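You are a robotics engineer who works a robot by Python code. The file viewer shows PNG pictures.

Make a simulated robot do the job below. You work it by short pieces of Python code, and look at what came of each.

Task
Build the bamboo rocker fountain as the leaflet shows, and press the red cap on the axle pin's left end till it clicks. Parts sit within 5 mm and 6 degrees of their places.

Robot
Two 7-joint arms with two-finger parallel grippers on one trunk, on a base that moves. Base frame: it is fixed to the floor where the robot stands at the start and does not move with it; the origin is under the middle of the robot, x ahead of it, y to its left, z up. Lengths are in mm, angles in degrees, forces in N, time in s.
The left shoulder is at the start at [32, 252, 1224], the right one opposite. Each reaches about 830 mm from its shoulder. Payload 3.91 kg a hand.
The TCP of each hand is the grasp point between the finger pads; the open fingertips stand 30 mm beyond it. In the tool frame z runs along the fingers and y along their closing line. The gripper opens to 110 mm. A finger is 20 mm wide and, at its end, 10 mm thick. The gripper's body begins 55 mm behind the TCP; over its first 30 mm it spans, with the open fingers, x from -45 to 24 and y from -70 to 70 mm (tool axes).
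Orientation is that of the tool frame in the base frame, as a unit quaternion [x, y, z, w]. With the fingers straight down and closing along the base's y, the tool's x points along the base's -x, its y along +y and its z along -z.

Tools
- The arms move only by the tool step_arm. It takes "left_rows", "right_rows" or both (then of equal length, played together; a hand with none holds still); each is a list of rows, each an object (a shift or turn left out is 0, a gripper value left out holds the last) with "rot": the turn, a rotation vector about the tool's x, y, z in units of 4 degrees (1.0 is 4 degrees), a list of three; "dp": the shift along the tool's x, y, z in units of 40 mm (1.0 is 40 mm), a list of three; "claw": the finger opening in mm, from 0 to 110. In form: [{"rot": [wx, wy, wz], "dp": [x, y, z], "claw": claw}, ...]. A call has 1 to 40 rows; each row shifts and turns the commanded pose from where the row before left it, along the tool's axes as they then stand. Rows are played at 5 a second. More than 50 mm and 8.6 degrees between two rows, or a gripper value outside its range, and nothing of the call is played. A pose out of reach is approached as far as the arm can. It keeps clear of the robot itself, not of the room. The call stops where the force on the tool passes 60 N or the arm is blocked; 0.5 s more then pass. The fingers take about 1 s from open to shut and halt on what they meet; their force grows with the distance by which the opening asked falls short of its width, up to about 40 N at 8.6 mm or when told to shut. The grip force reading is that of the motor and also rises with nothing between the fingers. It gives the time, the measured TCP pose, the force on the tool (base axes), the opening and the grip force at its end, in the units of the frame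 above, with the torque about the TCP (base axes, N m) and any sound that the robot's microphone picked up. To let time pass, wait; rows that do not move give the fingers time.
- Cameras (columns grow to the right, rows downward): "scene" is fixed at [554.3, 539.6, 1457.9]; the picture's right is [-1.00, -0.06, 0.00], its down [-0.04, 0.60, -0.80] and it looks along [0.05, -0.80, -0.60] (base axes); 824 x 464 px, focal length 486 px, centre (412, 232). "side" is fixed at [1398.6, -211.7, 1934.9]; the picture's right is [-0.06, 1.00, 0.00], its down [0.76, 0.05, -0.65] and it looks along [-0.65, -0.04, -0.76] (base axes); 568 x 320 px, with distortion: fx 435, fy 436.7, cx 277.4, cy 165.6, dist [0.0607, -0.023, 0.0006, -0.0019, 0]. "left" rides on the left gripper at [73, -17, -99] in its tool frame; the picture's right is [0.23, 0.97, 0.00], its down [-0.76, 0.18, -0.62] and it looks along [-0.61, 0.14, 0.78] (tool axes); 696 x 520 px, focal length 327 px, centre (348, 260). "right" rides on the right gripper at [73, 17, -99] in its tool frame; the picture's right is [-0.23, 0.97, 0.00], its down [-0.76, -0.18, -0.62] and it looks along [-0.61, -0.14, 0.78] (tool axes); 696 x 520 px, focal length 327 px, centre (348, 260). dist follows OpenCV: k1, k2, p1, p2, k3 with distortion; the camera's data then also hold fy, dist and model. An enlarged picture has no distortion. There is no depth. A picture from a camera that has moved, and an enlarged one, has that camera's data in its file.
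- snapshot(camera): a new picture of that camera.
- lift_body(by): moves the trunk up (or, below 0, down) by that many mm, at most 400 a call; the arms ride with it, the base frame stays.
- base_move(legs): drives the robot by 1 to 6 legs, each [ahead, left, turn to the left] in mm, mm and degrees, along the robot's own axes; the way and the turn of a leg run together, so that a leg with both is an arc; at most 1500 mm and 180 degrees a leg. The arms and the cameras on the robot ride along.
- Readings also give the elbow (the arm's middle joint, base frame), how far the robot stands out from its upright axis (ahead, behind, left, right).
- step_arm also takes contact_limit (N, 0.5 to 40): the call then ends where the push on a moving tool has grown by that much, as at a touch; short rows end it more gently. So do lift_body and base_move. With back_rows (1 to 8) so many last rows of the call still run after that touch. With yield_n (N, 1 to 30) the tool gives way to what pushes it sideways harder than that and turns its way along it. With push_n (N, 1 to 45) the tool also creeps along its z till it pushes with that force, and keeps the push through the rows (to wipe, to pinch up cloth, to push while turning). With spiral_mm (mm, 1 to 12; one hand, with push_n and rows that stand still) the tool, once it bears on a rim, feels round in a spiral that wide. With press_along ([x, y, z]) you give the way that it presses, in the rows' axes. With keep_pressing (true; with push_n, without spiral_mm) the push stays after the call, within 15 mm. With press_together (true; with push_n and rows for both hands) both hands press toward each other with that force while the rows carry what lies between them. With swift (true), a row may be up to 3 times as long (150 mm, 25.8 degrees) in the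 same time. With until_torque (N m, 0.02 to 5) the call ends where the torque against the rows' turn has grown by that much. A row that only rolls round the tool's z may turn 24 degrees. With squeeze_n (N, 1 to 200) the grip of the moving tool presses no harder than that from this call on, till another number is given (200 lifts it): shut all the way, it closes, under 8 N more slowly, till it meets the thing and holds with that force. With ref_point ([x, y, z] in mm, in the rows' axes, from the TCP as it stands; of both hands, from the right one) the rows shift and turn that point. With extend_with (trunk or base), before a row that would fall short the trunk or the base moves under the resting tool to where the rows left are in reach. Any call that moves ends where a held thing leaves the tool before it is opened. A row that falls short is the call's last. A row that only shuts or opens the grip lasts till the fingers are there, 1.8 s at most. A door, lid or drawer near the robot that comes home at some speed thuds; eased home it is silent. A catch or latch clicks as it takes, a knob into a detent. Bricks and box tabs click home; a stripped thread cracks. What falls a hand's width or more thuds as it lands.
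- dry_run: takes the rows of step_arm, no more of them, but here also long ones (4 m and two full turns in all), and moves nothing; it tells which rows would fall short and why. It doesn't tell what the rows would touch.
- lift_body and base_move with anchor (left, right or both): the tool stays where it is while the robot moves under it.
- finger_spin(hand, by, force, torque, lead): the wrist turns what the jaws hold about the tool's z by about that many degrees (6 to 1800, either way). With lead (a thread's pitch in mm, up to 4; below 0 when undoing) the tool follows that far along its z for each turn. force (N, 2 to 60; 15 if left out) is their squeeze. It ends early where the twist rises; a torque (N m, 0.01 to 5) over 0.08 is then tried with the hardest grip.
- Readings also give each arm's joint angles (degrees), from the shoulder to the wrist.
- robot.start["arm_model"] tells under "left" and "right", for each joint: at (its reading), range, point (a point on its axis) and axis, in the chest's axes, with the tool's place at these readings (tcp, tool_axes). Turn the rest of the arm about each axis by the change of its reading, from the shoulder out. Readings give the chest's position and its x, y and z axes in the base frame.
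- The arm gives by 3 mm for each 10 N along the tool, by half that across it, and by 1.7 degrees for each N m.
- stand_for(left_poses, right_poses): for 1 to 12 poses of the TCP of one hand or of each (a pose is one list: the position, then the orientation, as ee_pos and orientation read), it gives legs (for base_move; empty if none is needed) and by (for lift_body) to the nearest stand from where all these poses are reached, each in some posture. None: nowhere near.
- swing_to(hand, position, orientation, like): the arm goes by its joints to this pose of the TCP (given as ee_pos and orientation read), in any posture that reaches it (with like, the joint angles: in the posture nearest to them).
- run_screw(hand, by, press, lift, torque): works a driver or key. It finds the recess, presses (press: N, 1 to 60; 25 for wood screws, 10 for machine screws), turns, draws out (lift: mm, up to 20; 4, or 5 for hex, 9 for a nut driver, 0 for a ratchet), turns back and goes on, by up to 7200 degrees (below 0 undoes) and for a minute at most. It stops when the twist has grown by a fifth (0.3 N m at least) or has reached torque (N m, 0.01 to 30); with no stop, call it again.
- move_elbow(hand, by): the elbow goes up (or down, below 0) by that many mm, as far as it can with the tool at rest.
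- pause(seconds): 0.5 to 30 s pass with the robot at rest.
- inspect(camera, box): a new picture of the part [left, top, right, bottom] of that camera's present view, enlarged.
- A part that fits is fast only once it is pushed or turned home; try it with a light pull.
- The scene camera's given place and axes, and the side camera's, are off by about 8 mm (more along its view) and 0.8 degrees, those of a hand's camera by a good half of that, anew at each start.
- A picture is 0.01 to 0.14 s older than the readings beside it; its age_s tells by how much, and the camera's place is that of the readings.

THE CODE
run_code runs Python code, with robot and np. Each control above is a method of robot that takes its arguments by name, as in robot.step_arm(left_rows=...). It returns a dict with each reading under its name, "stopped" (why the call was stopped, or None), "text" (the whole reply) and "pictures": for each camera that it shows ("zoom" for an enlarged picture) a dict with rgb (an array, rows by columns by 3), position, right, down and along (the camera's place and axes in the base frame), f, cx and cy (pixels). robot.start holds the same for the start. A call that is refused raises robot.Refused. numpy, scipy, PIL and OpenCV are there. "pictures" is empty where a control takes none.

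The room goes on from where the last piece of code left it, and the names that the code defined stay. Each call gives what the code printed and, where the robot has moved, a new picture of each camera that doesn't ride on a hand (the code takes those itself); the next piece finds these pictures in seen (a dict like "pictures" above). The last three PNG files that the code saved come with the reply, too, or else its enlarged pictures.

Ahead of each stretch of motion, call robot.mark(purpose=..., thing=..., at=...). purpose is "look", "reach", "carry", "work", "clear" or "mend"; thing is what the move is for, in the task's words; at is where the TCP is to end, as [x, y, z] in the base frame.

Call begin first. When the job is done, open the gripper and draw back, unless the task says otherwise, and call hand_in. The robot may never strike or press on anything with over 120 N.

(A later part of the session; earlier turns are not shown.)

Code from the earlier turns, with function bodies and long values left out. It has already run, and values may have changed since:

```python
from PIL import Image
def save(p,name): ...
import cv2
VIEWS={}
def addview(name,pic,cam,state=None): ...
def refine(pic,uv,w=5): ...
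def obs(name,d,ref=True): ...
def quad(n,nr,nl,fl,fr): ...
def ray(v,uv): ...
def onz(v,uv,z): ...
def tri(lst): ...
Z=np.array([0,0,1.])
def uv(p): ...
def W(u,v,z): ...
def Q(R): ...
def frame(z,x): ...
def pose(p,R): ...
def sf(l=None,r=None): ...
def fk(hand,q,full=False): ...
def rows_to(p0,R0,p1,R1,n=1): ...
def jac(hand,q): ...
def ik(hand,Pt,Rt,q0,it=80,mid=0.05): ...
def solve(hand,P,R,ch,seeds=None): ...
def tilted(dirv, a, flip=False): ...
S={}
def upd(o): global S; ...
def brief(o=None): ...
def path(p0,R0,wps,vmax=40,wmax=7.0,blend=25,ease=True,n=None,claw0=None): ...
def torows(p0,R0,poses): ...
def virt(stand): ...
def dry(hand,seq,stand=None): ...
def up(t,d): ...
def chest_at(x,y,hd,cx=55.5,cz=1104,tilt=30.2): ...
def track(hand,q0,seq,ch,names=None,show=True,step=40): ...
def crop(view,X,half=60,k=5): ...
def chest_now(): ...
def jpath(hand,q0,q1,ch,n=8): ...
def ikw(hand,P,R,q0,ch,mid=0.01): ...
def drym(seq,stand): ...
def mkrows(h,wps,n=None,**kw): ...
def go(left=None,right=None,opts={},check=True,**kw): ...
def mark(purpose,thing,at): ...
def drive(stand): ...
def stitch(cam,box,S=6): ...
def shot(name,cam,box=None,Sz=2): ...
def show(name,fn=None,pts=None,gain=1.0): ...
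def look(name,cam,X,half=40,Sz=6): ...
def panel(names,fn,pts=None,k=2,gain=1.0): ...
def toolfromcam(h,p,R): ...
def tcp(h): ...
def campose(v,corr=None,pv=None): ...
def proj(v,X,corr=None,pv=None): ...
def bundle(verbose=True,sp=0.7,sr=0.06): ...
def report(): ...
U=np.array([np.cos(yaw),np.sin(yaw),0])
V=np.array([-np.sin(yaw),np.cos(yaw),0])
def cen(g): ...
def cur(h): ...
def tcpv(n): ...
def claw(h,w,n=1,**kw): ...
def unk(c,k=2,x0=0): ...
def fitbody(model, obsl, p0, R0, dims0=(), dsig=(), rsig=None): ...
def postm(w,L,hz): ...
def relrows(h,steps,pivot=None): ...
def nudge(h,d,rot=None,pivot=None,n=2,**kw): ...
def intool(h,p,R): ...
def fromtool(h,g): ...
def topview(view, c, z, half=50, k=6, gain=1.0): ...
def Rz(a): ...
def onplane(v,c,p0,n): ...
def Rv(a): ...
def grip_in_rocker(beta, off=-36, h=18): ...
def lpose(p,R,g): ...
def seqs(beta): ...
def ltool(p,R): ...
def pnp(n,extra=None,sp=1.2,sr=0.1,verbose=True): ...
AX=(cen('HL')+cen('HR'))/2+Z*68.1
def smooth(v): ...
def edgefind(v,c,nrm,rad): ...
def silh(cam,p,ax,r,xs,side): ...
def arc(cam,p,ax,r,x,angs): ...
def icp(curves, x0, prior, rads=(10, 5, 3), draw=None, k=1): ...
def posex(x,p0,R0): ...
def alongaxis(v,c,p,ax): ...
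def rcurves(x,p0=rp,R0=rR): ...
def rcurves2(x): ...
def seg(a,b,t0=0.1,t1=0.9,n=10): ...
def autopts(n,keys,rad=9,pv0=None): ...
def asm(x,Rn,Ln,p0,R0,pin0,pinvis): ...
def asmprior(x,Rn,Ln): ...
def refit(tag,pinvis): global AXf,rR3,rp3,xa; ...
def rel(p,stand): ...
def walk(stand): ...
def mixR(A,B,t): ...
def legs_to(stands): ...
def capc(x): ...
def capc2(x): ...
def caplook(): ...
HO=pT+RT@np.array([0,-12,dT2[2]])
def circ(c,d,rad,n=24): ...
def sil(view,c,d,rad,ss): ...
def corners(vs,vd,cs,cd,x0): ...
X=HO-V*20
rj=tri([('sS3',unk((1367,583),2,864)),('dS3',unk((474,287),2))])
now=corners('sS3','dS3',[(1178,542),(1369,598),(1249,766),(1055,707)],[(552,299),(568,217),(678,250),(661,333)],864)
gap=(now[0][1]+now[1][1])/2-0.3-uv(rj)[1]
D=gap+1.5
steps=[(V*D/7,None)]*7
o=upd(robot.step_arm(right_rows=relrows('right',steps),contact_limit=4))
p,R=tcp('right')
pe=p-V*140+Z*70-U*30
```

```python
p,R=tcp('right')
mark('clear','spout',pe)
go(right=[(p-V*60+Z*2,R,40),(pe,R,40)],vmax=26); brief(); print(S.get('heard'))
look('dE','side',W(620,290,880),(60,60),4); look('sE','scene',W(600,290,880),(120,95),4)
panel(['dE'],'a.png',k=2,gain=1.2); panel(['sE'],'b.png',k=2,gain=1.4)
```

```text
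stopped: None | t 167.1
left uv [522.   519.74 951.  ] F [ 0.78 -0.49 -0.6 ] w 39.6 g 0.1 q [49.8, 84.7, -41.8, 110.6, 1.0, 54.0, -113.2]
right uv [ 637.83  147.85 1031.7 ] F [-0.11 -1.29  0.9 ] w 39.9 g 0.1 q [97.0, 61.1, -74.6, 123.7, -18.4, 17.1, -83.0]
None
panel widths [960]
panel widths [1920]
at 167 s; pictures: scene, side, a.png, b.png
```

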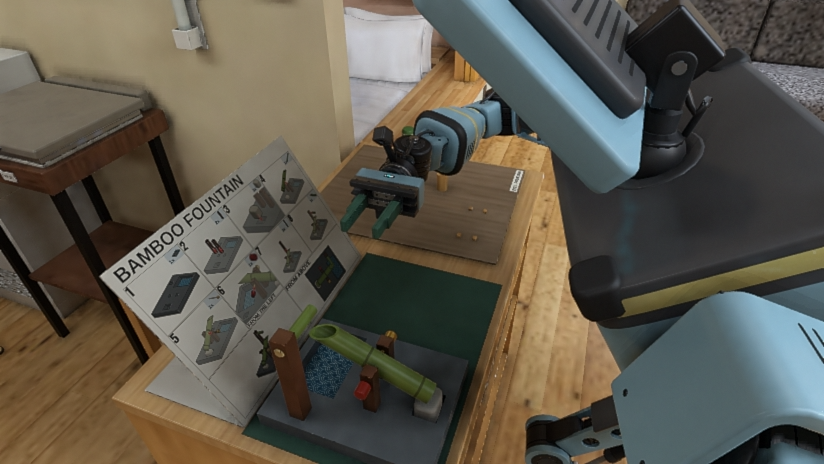

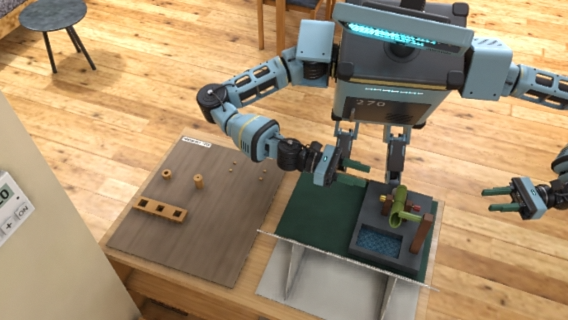

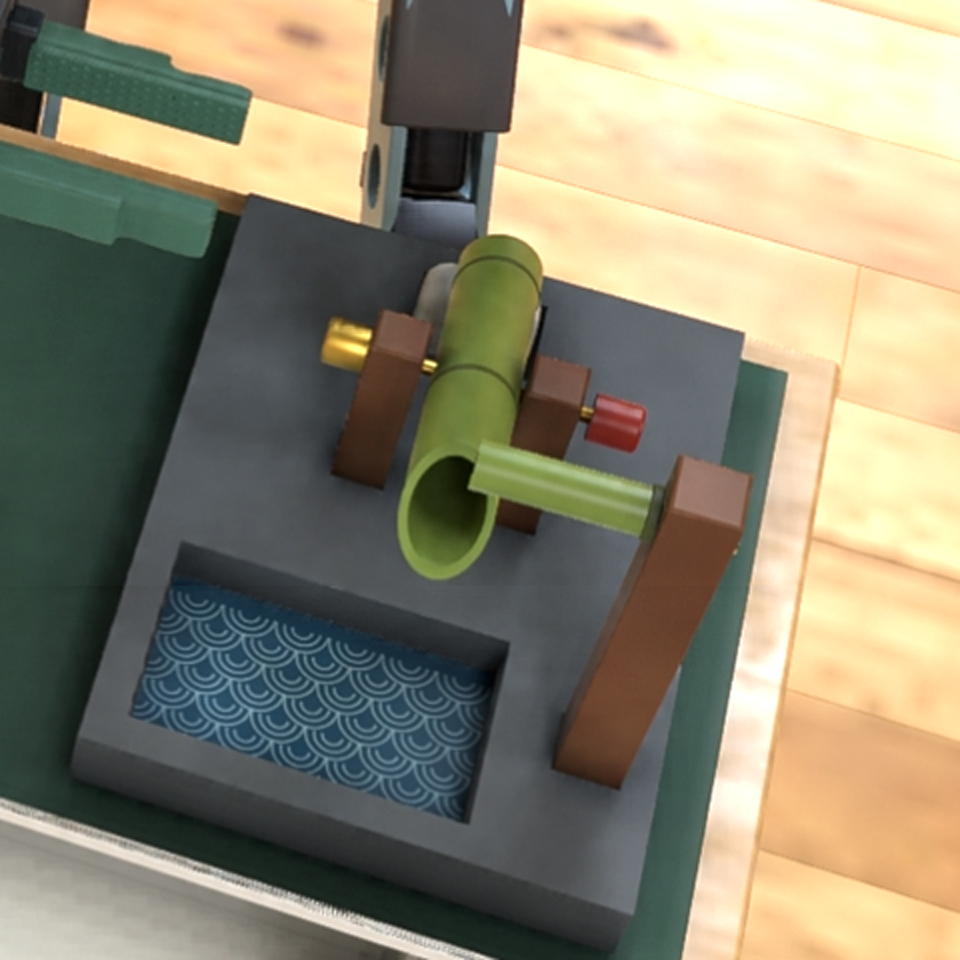

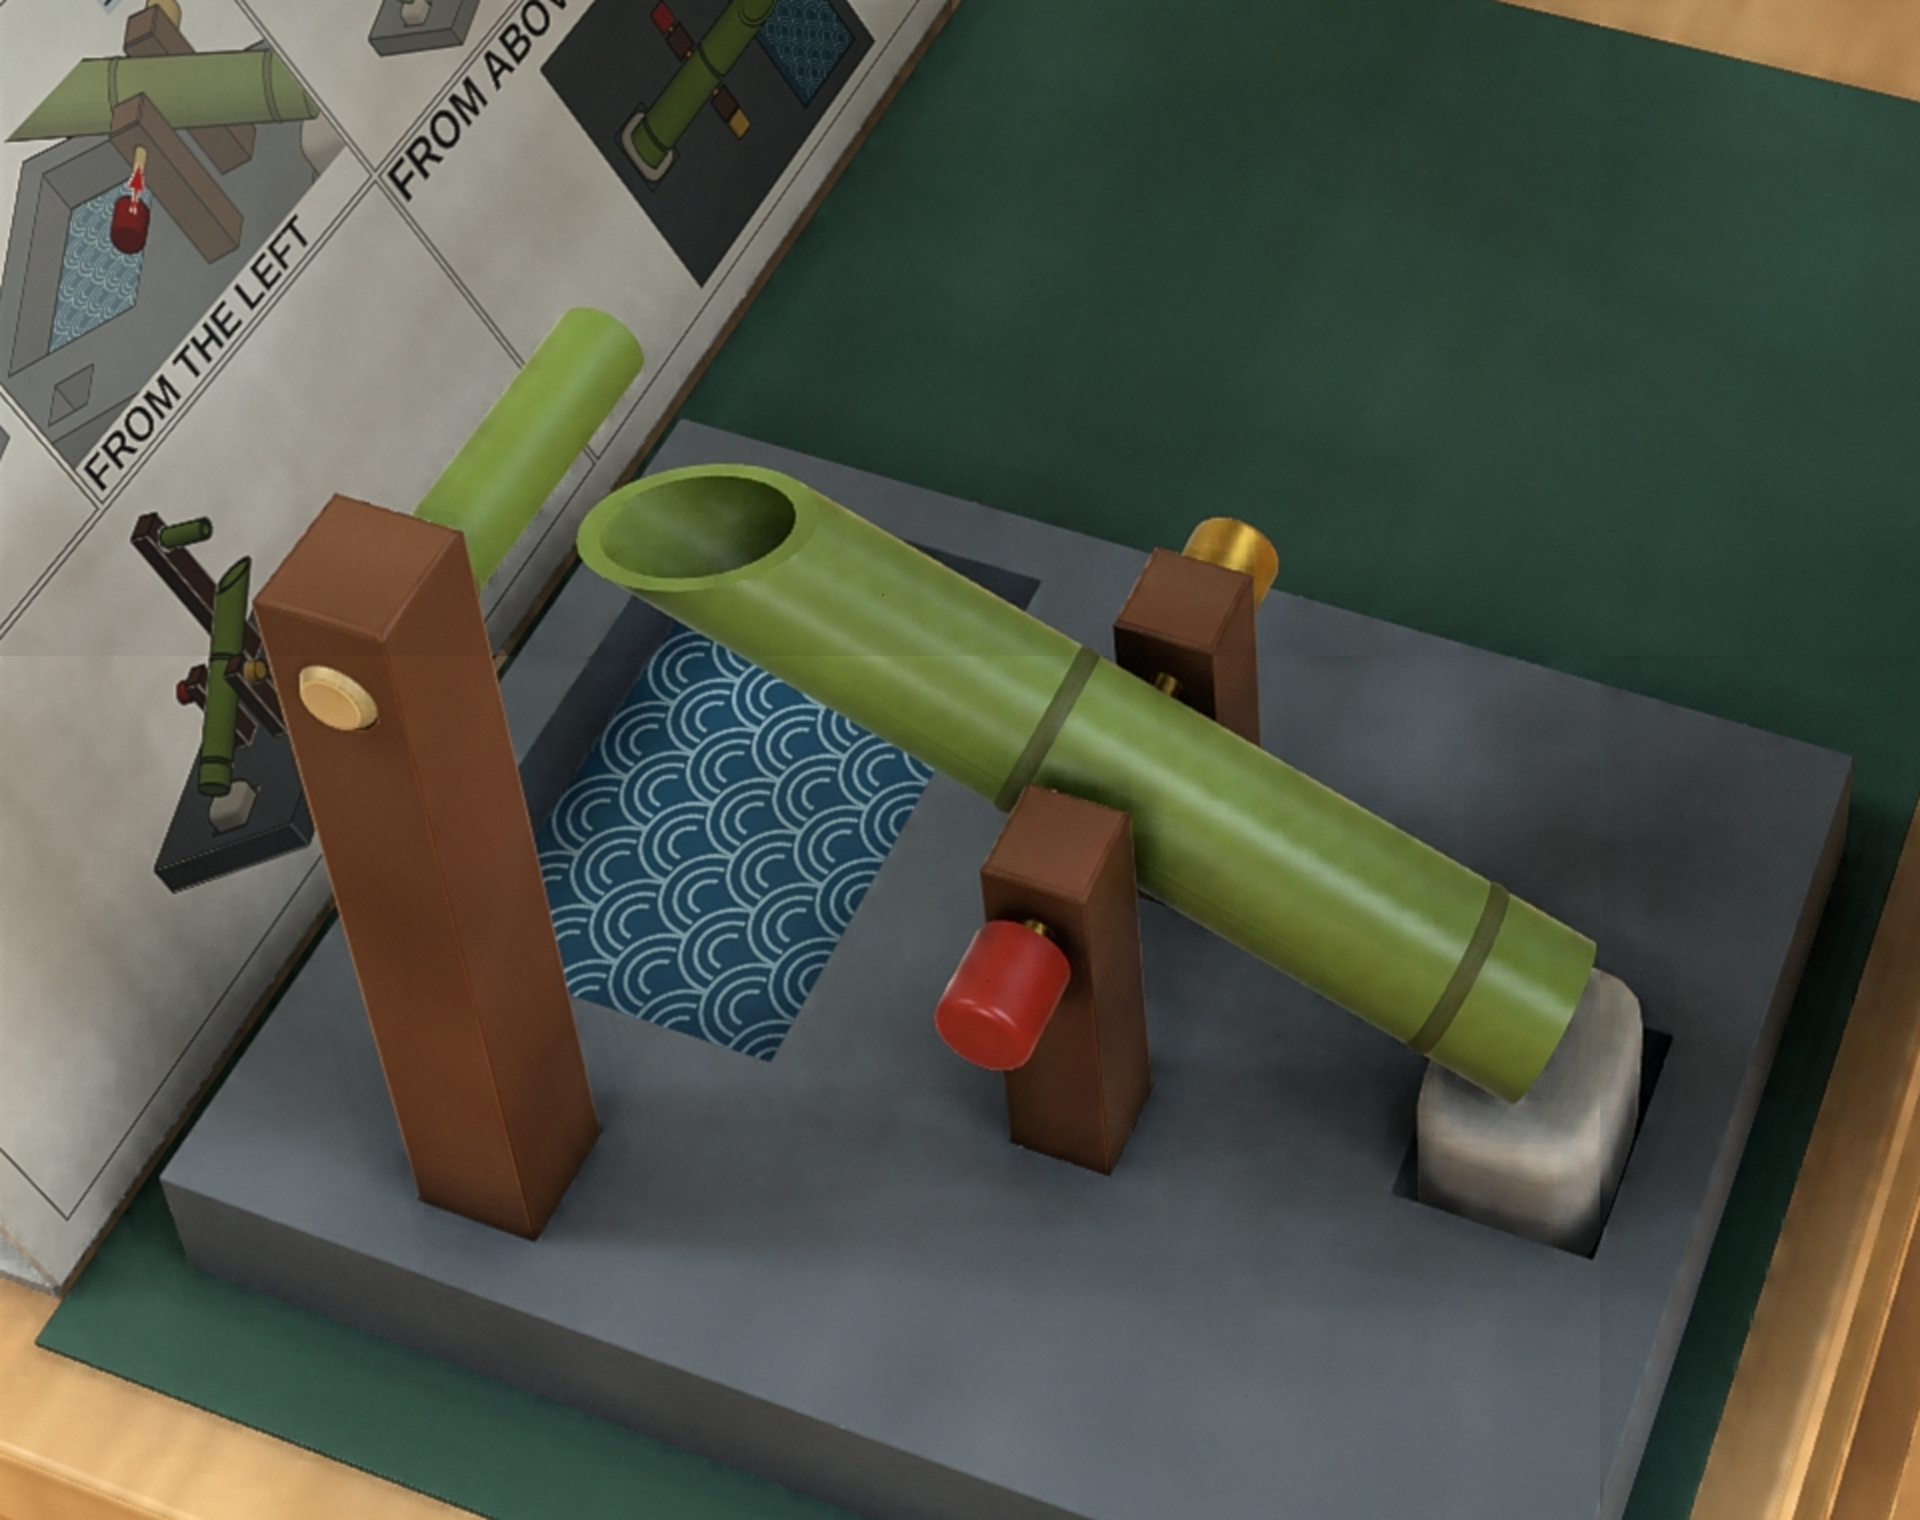

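```python
look('dF','side',W(600,290,890),(45,45),6); look('sG','scene',W(600,290,890),(95,70),6)
# rectified leaflet from the scene camera
shot('sL','scene',[95,130,365,430],5)
v=VIEWS['sL']
def lp(a,b): # a along -v, b down the sheet
    t=b/304.5
    return W(902-150*t,390-a,1041-265*t)
src=np.float32([proj(v,lp(a,b)) for a,b in [(0,0),(422,0),(422,304.5),(0,304.5)]])
k=4
dst=np.float32([[0,0],[422*k,0],[422*k,304.5*k],[0,304.5*k]])
H=cv2.getPerspectiveTransform(src,dst)
Image.fromarray(np.clip(cv2.warpPerspective(v['pic']['rgb'],H,(422*k,int(304.5*k)),flags=cv2.INTER_CUBIC)*1.5,0,255).astype(np.uint8)).save('c.png')
panel(['dF'],'a.png',k=2,gain=1.2); panel(['sG'],'b.png',k=1,gain=1.4)
```

```text
panel widths [1080]
panel widths [1140]
at 167 s; pictures: c.png, a.png, b.png
```

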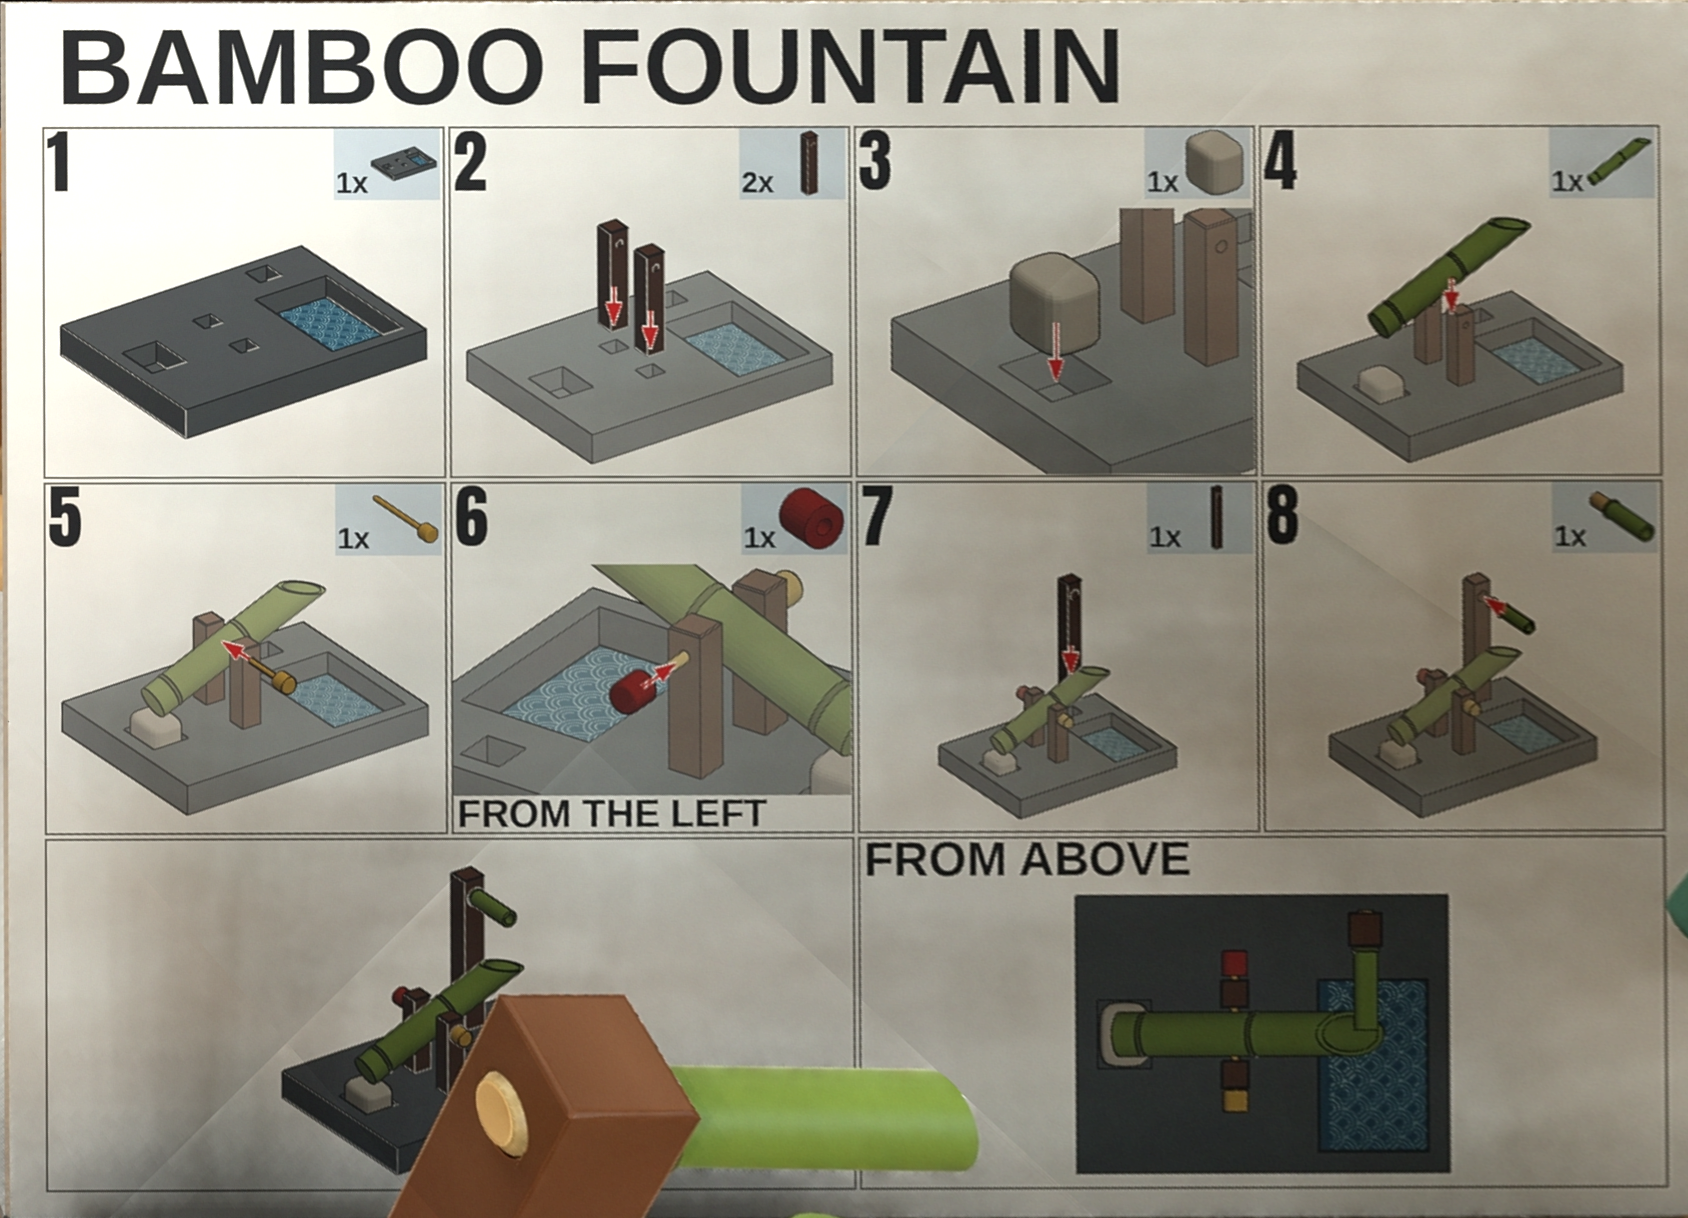

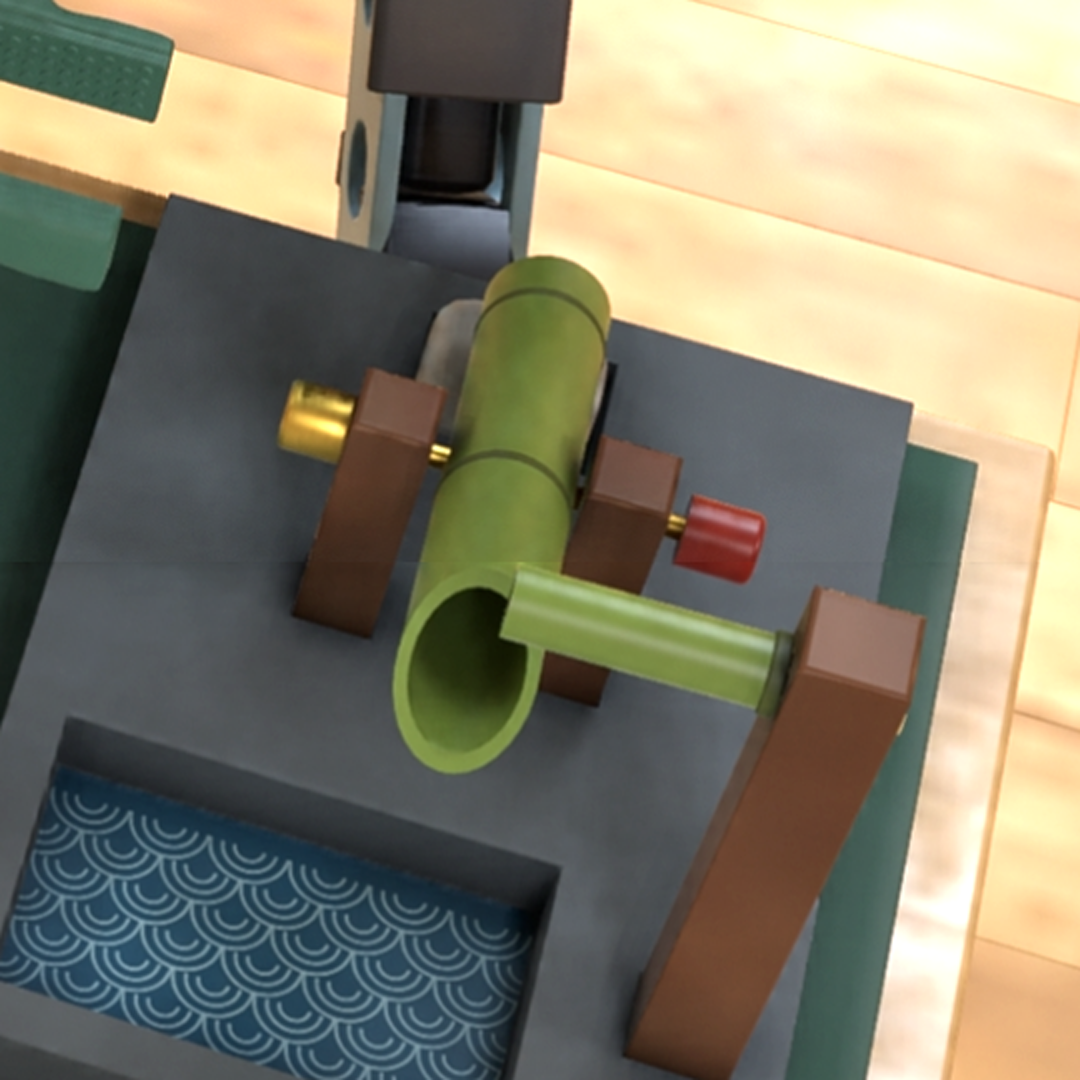

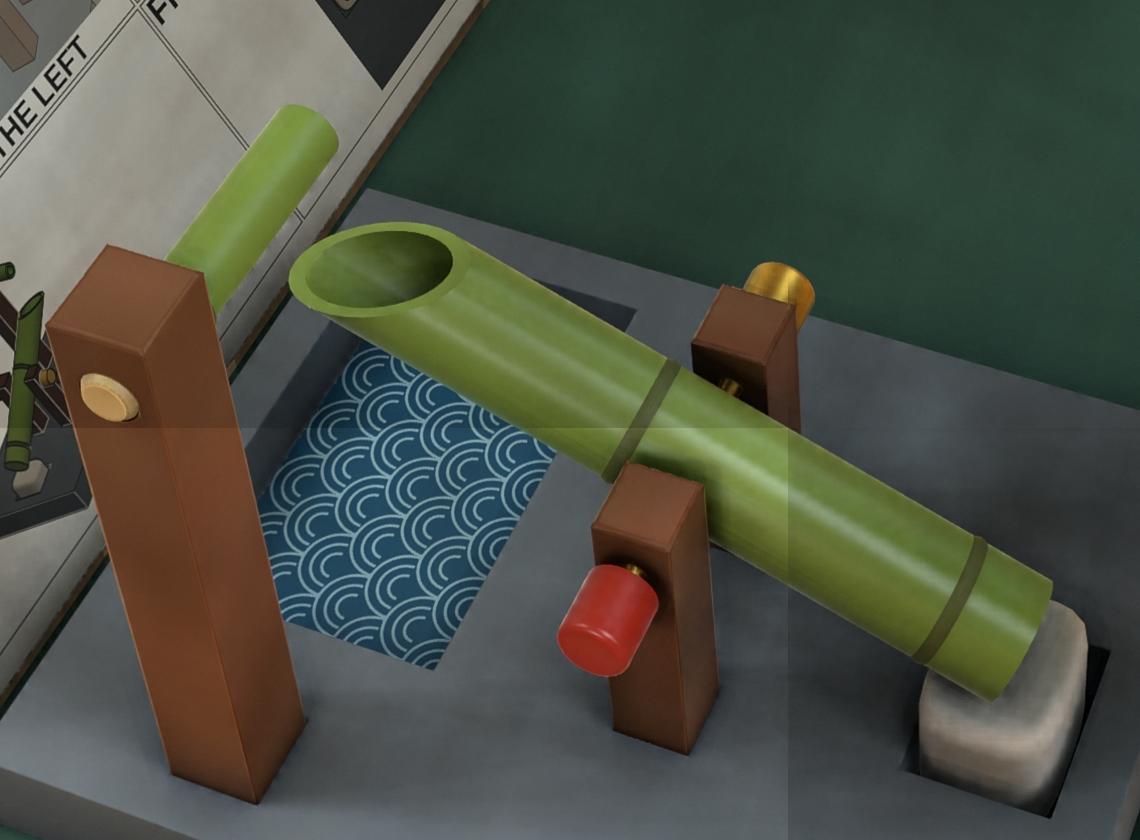

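```python
from scipy.optimize import least_squares
def raydist(view,c,a,d):
    p_,dd=ray(view,c); n=np.cross(dd,d); n/=np.linalg.norm(n); return abs((a-p_)@n)
obs=[('sG',c) for c in [(500,261),(640,342),(850,464),(1020,563),(380,346),(560,451),(800,589),(960,681)]]+[('dF',unk(c,2)) for c in [(419,580),(431,520),(464,385),(476,328),(563,560),(571,515),(597,385),(606,340)]]
def res(x):
    a=W(573.3,x[0],x[1]); d=U*np.cos(x[2])*np.cos(x[3])+V*np.sin(x[3])*np.cos(x[2])+Z*np.sin(x[2])
    return [raydist(v_,c,a,d)-x[4] for v_,c in obs]
f=least_squares(res,[278,878,0.35,0,16]); x=f.x
print('rocker v,z at axle',x[:2].round(1),'pitch,yaw',np.degrees(x[2:4]).round(1),'r',x[4].round(1),'res',np.round(f.fun,1))
print('AX',uv(AX))
def T(a,b): return uv(tri([('sG',a),('dF',unk(b,2))]))
print('right post top',T((724,285),(356,428)),T((796,305),(369,368)),T((766,362),(446,387)),T((692,342),(433,448)))
print('left post top',T((627,463),(590,497)),T((703,483),(604,436)),T((669,549),(682,457)),T((592,527),(669,517)))
print('tall post top',T((107,245),(801,668)),T((204,272),(817,587)),T((145,353),(925,617)),T((47,326),(909,700)))
print('tall post foot',T((172,774),(730,1085)), uv(onz('sG',(172,774),810)),uv(onz('sG',(258,804),810)),uv(onz('sG',(307,721),810)))
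obs=[('sG',c) for c in [(175,251),(270,119),(222,305),(332,158)]]+[('dF',unk(c,2)) for c in [(540,569),(760,626),(520,642),(745,704)]]
def res2(x):
    a=W(x[0],341,x[1]); d=V+U*x[2]+Z*x[3]; d/=np.linalg.norm(d)
    return [raydist(v_,c,a,d)-x[4] for v_,c in obs]
f=least_squares(res2,[668,959,0,0,8.5]); print('spout',f.x[:2].round(1),np.degrees(f.x[2:4]).round(1),f.x[4].round(1),np.round(f.fun,1))
look('dZ','side',W(490,278,830),(22,22),6); look('sZ','scene',W(490,278,830),(32,32),6); panel(['dZ','sZ'],'p.png',k=2,gain=1.4)
```

```text
rocker v,z at axle [279.3 877.7] pitch,yaw [22.2 -0.3] r 15.7 res [ 0.   0.  -0.1 -0.3 -0.   0.1 -0.1 -0.3 -0.2  0.2 -0.   0.3  0.  -0.1  0.2  0.3]
AX [573.34 278.01 878.16]
right post top [582.69 240.13 891.61] [563.37 239.44 891.22] [563.21 258.55 891.85] [582.65 259.22 891.99]
left post top [582.91 297.36 891.35] [563.71 297.   891.77] [563.6  316.09 891.83] [582.68 316.42 891.84]
tall post top [679.53 341.57 977.96] [656.29 341.15 977.42] [656.17 364.38 977.65] [679.32 364.67 977.58]
tall post foot [679.54 365.91 811.25] [680.06 365.1  810.  ] [656.09 364.9  810.  ] [656.16 340.93 810.  ]
spout [667.8 958.8] [-0.6  1.9] 8.4 [-0.6  0.2 -0.6  0.2  0.1  0.4  0.1  0.4]
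panel widths [528, 768]
at 167 s; pictures: p.png
```

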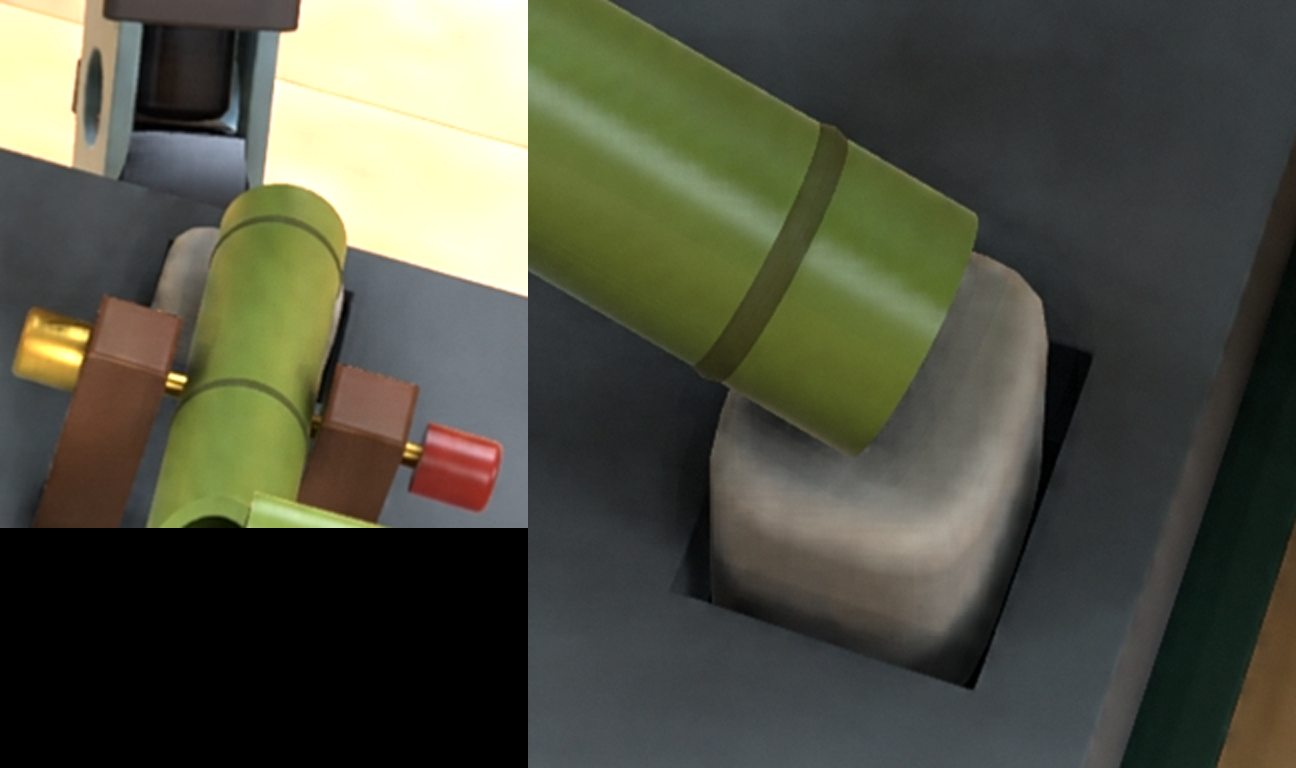

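Request:
hand_in()

```text
Handed in.
```

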